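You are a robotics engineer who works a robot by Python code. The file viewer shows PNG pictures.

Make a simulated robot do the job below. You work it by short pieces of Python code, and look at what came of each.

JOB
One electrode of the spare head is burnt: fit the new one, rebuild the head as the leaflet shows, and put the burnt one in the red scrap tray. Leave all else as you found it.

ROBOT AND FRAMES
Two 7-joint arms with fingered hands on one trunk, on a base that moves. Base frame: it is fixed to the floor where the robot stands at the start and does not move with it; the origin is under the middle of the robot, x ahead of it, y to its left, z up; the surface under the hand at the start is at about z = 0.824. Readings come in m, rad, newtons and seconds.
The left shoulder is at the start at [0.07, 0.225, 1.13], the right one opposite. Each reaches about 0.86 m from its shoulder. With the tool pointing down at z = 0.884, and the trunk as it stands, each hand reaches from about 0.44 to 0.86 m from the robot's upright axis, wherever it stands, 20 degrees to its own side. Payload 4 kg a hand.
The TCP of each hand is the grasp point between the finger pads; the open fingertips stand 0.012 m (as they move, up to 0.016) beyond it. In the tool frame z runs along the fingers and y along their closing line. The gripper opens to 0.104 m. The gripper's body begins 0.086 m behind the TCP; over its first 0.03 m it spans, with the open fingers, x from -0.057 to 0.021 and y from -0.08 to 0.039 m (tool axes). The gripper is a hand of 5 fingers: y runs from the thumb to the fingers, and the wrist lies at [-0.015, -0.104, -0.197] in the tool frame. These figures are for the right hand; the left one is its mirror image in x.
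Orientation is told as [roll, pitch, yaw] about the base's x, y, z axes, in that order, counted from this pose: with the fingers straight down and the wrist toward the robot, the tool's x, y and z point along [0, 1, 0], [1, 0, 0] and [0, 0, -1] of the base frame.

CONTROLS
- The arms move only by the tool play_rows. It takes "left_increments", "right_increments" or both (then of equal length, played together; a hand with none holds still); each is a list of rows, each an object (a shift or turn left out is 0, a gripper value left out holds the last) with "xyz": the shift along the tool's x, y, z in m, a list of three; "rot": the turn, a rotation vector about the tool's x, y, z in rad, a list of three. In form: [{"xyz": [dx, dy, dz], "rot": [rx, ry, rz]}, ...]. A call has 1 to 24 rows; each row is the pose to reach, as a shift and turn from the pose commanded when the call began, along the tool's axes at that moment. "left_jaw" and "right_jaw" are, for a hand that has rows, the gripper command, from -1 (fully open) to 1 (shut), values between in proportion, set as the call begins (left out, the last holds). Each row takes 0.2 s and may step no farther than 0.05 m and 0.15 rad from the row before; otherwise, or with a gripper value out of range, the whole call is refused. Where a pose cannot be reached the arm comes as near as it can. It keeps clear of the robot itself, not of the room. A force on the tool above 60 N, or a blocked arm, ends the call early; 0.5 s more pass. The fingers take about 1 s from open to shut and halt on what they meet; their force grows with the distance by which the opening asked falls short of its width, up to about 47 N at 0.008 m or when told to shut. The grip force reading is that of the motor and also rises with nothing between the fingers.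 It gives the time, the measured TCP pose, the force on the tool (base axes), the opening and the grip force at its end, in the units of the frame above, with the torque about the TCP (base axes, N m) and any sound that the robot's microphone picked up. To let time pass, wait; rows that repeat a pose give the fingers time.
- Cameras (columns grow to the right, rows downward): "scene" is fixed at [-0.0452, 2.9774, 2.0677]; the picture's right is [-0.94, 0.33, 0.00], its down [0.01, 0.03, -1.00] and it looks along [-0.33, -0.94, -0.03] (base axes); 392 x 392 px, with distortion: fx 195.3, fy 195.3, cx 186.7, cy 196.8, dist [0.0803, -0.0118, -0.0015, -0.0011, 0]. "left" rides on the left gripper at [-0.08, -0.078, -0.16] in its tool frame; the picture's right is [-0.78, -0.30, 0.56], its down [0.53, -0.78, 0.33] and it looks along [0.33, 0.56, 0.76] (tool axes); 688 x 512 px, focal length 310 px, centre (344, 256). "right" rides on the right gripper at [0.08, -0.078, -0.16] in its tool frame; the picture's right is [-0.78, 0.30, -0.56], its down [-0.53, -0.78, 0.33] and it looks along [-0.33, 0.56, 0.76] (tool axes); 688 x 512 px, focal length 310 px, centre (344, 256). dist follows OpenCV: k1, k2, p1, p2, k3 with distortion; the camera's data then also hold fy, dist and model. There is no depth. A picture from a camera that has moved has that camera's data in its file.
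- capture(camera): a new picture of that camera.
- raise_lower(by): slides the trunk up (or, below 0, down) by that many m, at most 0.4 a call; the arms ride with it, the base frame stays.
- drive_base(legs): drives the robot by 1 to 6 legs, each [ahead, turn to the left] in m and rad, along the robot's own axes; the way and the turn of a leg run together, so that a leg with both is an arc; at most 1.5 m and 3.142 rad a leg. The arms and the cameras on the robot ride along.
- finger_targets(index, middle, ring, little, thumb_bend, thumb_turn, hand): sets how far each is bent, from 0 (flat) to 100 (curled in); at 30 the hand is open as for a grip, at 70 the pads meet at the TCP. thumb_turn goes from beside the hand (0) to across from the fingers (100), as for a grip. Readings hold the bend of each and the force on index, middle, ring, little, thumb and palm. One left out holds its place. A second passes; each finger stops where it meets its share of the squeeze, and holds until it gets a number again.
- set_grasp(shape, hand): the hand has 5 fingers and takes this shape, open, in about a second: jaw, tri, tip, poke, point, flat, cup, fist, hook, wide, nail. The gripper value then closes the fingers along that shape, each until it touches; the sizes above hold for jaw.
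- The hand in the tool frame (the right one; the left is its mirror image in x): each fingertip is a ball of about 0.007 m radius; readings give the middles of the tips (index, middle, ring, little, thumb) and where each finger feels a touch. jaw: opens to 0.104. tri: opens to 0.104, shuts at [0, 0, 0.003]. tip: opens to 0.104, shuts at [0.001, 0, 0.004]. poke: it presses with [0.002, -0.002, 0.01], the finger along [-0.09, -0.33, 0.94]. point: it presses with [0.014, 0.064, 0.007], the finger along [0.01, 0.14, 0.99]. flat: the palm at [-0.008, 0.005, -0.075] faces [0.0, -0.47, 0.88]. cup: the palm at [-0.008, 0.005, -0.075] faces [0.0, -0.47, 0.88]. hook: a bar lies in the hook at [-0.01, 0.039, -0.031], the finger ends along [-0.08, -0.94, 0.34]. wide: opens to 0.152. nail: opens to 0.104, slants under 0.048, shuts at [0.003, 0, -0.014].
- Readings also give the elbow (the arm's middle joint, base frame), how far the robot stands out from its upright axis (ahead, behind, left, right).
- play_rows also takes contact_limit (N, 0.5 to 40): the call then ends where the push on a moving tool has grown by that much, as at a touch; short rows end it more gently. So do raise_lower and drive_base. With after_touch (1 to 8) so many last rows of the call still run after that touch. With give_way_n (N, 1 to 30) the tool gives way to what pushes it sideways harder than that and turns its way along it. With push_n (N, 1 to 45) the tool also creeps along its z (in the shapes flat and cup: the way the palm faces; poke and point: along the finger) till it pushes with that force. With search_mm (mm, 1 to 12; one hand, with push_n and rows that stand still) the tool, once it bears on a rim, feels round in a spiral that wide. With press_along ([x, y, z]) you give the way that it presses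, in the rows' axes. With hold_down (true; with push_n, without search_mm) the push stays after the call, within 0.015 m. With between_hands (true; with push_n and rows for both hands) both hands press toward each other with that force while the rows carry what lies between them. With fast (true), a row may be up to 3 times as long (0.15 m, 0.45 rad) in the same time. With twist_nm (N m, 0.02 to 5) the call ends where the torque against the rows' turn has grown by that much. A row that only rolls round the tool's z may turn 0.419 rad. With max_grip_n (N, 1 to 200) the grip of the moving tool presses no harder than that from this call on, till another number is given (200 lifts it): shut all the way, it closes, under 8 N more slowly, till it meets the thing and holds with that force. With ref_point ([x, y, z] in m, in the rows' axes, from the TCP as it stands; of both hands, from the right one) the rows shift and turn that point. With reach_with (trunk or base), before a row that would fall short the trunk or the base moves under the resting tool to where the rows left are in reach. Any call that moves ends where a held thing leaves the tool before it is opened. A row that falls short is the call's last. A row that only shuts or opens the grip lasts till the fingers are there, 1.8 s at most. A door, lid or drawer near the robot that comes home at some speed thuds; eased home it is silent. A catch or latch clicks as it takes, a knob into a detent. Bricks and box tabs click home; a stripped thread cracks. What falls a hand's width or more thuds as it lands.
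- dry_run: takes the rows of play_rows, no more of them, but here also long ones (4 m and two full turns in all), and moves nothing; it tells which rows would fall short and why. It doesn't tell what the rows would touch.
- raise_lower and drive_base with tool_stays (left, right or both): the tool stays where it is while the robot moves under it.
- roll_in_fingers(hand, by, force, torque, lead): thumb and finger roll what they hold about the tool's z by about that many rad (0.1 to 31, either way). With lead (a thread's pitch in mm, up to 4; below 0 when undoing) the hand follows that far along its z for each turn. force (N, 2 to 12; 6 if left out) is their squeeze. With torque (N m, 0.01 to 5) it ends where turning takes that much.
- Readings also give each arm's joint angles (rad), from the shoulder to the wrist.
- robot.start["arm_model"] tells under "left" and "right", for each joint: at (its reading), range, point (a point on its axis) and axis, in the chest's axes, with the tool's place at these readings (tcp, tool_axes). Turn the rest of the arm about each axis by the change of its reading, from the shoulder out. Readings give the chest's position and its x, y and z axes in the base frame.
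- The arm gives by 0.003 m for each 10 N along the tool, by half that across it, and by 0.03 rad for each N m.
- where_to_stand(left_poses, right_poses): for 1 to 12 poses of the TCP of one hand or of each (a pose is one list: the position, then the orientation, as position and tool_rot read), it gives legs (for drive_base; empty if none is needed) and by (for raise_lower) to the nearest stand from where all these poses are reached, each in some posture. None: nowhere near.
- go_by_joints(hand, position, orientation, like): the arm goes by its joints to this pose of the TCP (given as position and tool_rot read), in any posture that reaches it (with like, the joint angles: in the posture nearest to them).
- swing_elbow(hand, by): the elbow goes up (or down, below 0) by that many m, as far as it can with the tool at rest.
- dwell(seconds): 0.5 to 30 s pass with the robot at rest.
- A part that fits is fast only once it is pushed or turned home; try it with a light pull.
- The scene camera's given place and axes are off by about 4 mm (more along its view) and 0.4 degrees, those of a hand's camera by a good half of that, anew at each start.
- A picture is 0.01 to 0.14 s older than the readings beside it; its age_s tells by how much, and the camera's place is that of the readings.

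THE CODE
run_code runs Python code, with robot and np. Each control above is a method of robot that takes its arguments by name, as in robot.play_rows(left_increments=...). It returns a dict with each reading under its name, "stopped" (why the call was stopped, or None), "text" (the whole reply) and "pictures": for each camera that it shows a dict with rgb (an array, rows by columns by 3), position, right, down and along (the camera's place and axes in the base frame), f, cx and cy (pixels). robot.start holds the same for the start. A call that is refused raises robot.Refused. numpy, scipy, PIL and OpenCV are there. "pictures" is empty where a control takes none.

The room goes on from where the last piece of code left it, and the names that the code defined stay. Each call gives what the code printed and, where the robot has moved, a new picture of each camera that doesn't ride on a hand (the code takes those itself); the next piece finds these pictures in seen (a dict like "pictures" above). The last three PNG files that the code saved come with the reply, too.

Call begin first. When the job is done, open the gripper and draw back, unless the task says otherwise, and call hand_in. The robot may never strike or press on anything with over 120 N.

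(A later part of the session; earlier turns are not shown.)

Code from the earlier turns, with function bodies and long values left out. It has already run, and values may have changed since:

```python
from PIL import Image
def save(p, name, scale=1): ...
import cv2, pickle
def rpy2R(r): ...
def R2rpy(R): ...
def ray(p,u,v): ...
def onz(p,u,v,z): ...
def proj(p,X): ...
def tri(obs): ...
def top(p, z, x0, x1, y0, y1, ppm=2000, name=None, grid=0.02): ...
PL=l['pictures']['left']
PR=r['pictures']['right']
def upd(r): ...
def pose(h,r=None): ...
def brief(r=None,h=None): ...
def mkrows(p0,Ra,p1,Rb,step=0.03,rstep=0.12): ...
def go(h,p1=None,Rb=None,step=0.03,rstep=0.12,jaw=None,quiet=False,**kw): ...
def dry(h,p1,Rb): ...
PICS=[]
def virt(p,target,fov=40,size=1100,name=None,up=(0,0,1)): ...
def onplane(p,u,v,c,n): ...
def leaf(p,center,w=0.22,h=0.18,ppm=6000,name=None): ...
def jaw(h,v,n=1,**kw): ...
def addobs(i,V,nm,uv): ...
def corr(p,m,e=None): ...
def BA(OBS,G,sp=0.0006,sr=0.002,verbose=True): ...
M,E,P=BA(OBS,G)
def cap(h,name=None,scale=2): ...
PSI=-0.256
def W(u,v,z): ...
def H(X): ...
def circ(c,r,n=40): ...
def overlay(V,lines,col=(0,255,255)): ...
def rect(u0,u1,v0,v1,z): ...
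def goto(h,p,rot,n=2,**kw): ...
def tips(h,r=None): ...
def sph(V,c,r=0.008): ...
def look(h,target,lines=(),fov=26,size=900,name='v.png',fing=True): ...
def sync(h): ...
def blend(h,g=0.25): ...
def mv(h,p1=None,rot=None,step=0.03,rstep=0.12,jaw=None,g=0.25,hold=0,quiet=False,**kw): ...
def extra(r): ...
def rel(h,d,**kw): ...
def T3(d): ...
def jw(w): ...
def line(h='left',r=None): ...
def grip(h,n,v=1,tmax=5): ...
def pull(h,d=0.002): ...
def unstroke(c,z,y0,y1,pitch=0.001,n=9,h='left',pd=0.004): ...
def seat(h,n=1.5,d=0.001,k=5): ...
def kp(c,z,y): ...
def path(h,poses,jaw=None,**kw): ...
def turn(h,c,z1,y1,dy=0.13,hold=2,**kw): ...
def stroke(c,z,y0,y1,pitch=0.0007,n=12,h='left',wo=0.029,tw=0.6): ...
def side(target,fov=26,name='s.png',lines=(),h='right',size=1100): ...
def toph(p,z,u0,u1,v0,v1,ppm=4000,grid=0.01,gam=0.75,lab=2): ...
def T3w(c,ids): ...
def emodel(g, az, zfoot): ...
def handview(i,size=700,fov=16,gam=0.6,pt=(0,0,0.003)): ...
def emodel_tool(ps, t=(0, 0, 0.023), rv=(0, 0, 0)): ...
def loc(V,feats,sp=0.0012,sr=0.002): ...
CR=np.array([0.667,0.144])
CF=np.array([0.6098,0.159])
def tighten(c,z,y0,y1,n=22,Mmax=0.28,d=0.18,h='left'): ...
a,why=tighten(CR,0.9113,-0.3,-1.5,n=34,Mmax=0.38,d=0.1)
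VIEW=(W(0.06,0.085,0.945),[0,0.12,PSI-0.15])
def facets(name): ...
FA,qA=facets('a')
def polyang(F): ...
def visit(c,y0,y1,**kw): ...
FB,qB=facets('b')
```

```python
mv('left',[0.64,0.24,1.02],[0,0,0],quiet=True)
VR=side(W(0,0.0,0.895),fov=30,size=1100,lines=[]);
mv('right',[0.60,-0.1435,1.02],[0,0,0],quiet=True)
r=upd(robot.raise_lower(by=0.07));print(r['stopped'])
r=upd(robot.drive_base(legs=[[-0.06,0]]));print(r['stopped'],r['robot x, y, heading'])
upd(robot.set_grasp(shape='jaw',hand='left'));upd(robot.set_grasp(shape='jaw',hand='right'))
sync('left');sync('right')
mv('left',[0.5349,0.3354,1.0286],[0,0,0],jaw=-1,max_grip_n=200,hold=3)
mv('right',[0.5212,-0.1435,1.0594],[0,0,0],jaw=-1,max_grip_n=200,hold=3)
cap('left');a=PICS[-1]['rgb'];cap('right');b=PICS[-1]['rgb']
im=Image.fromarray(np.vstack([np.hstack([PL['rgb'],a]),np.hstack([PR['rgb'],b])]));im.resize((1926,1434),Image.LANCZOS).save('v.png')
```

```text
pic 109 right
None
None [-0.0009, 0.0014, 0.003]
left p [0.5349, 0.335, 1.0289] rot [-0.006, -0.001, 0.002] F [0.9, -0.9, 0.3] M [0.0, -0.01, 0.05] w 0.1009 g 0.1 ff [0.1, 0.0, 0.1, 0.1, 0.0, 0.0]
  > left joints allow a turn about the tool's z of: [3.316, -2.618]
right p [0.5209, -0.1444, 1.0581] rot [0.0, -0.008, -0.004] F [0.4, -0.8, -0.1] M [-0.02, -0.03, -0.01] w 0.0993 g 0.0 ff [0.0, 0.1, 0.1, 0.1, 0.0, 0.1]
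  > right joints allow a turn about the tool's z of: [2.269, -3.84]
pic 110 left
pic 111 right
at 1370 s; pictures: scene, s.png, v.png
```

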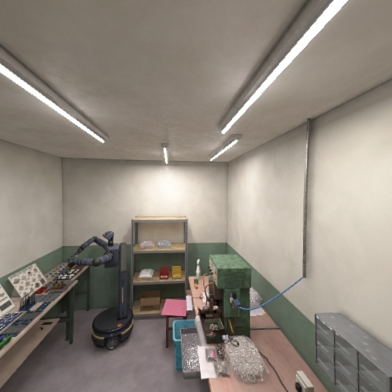

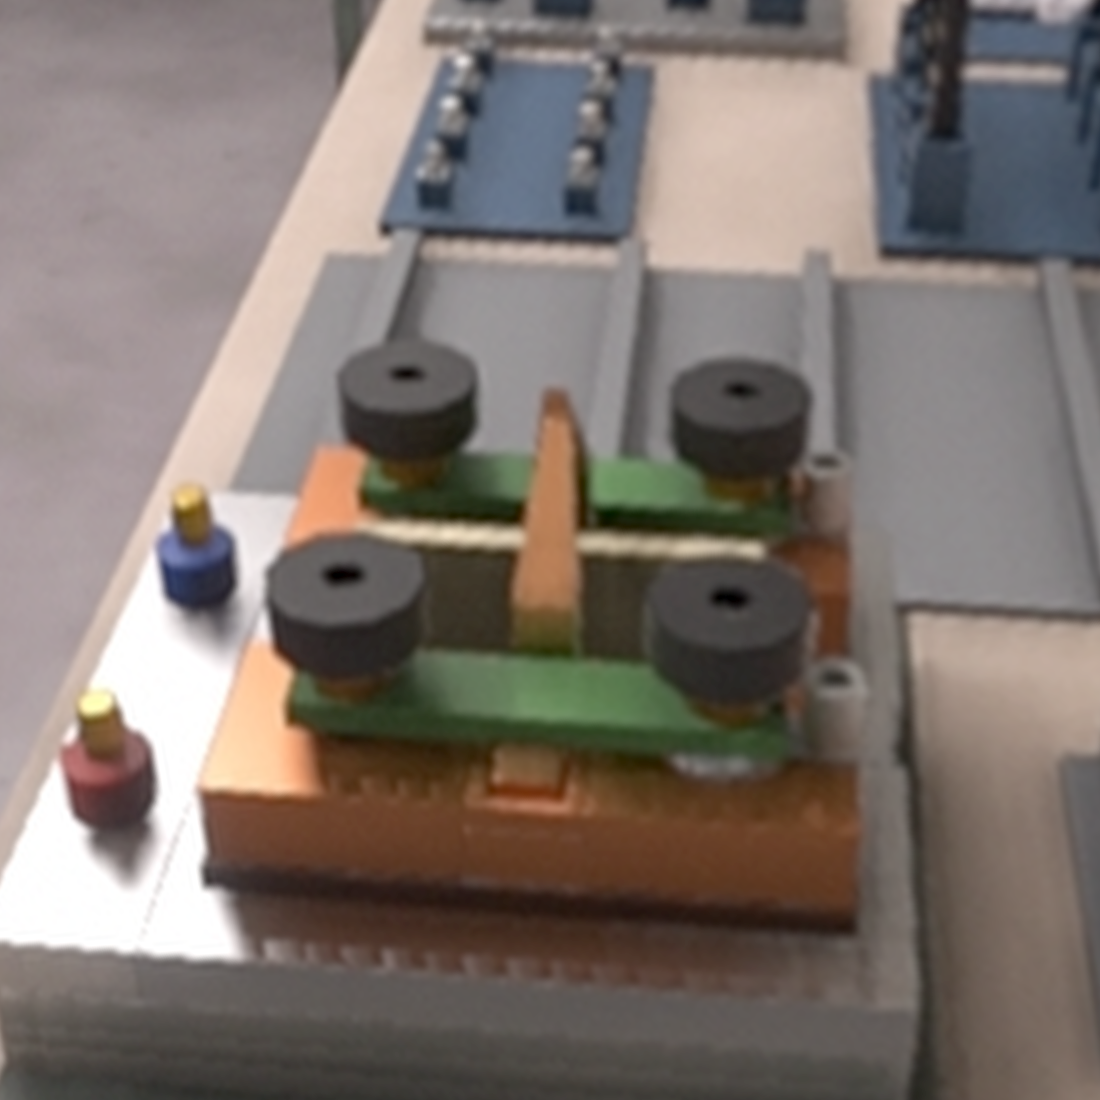

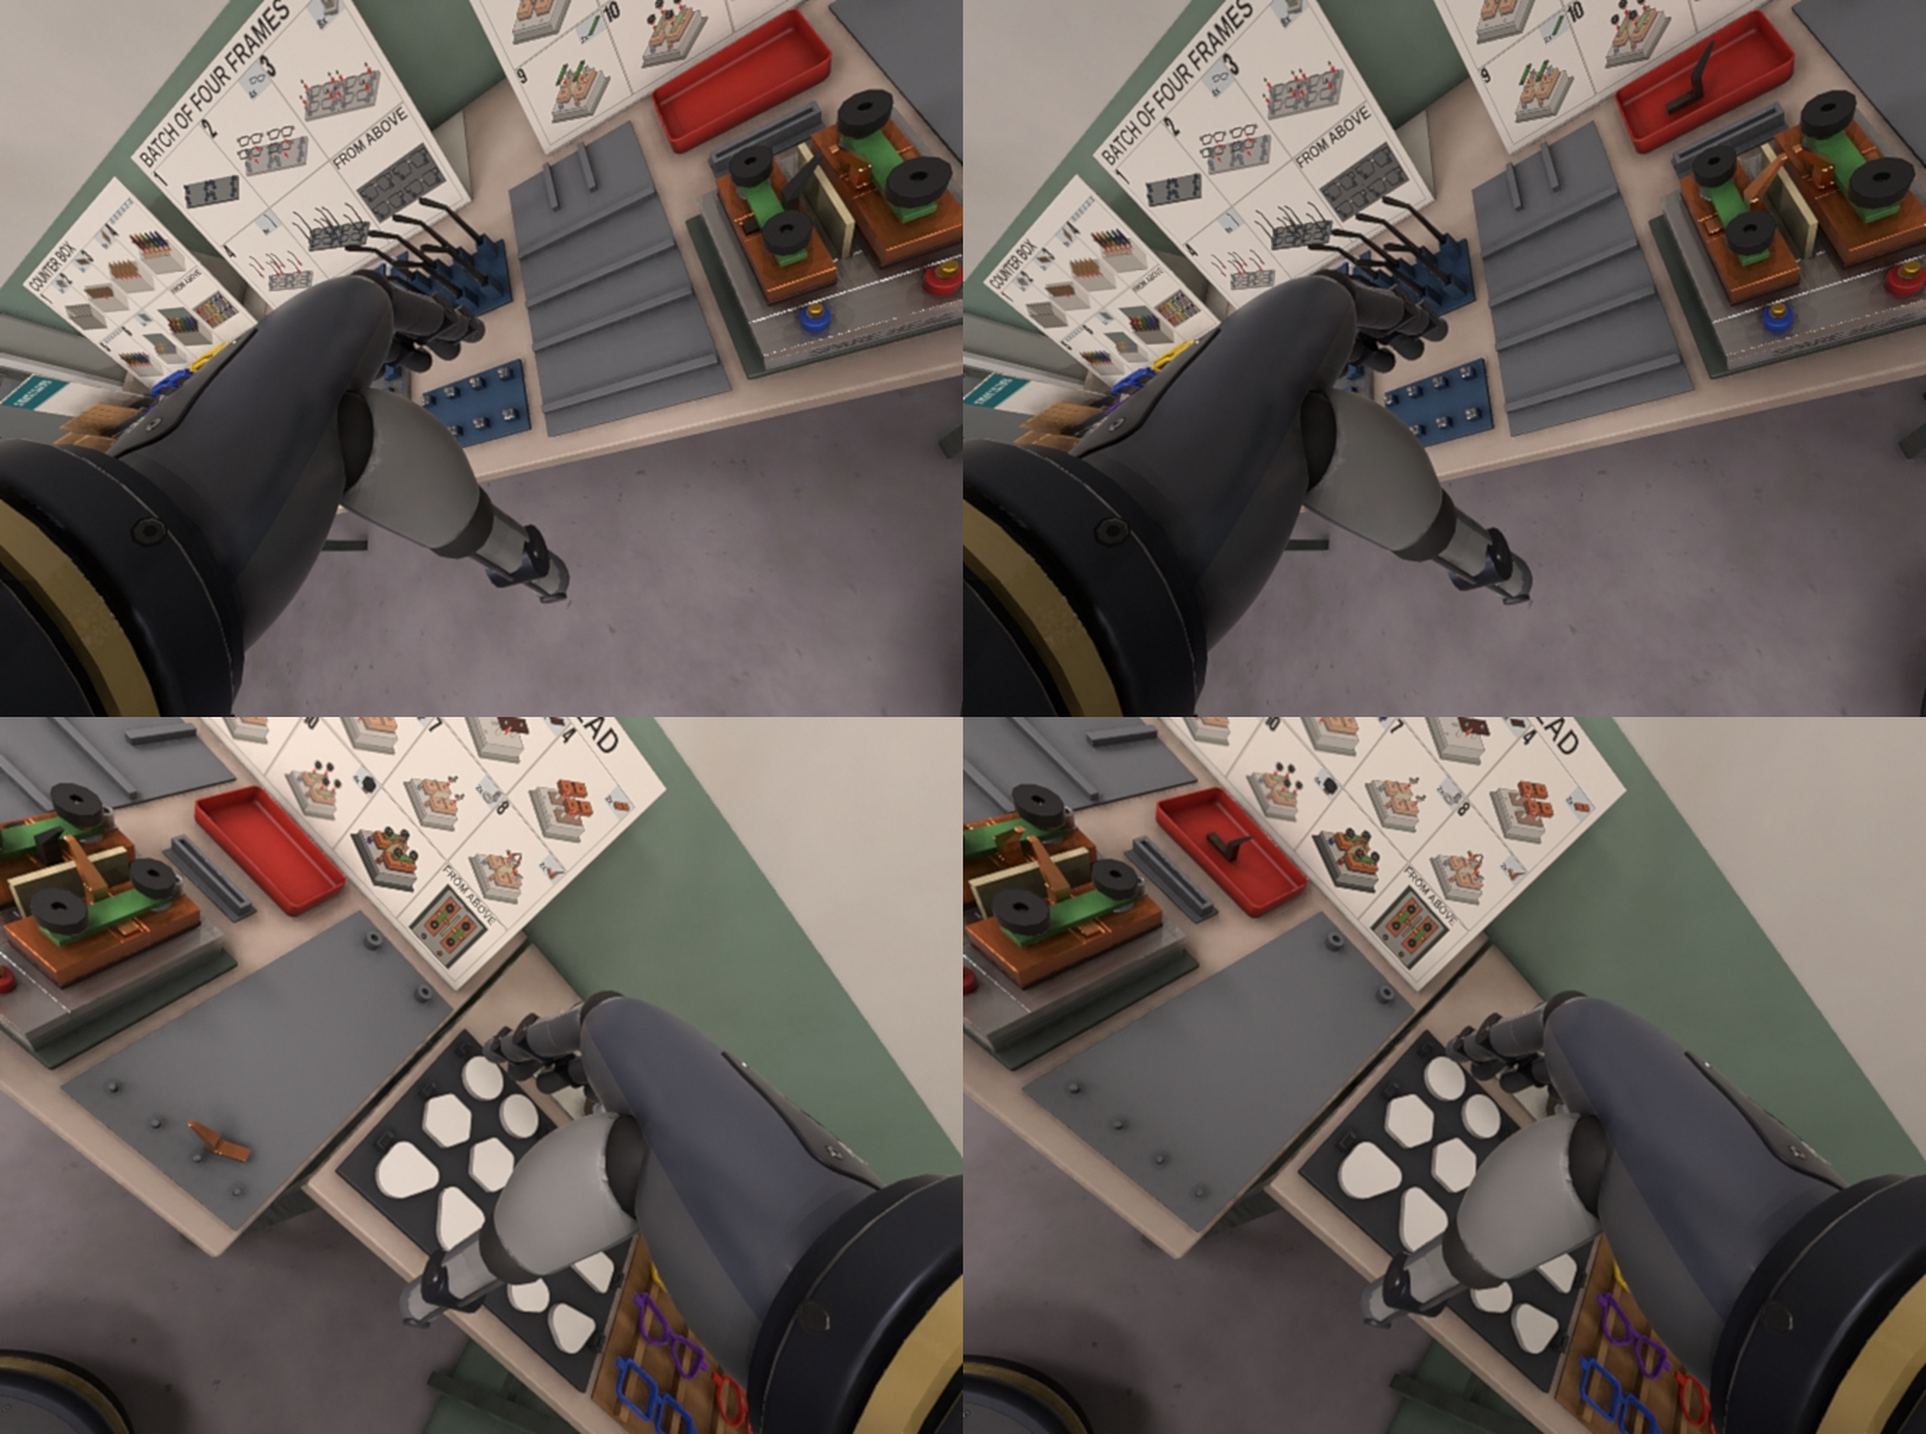

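Request:
hand_in()

```text
Handed in.
```

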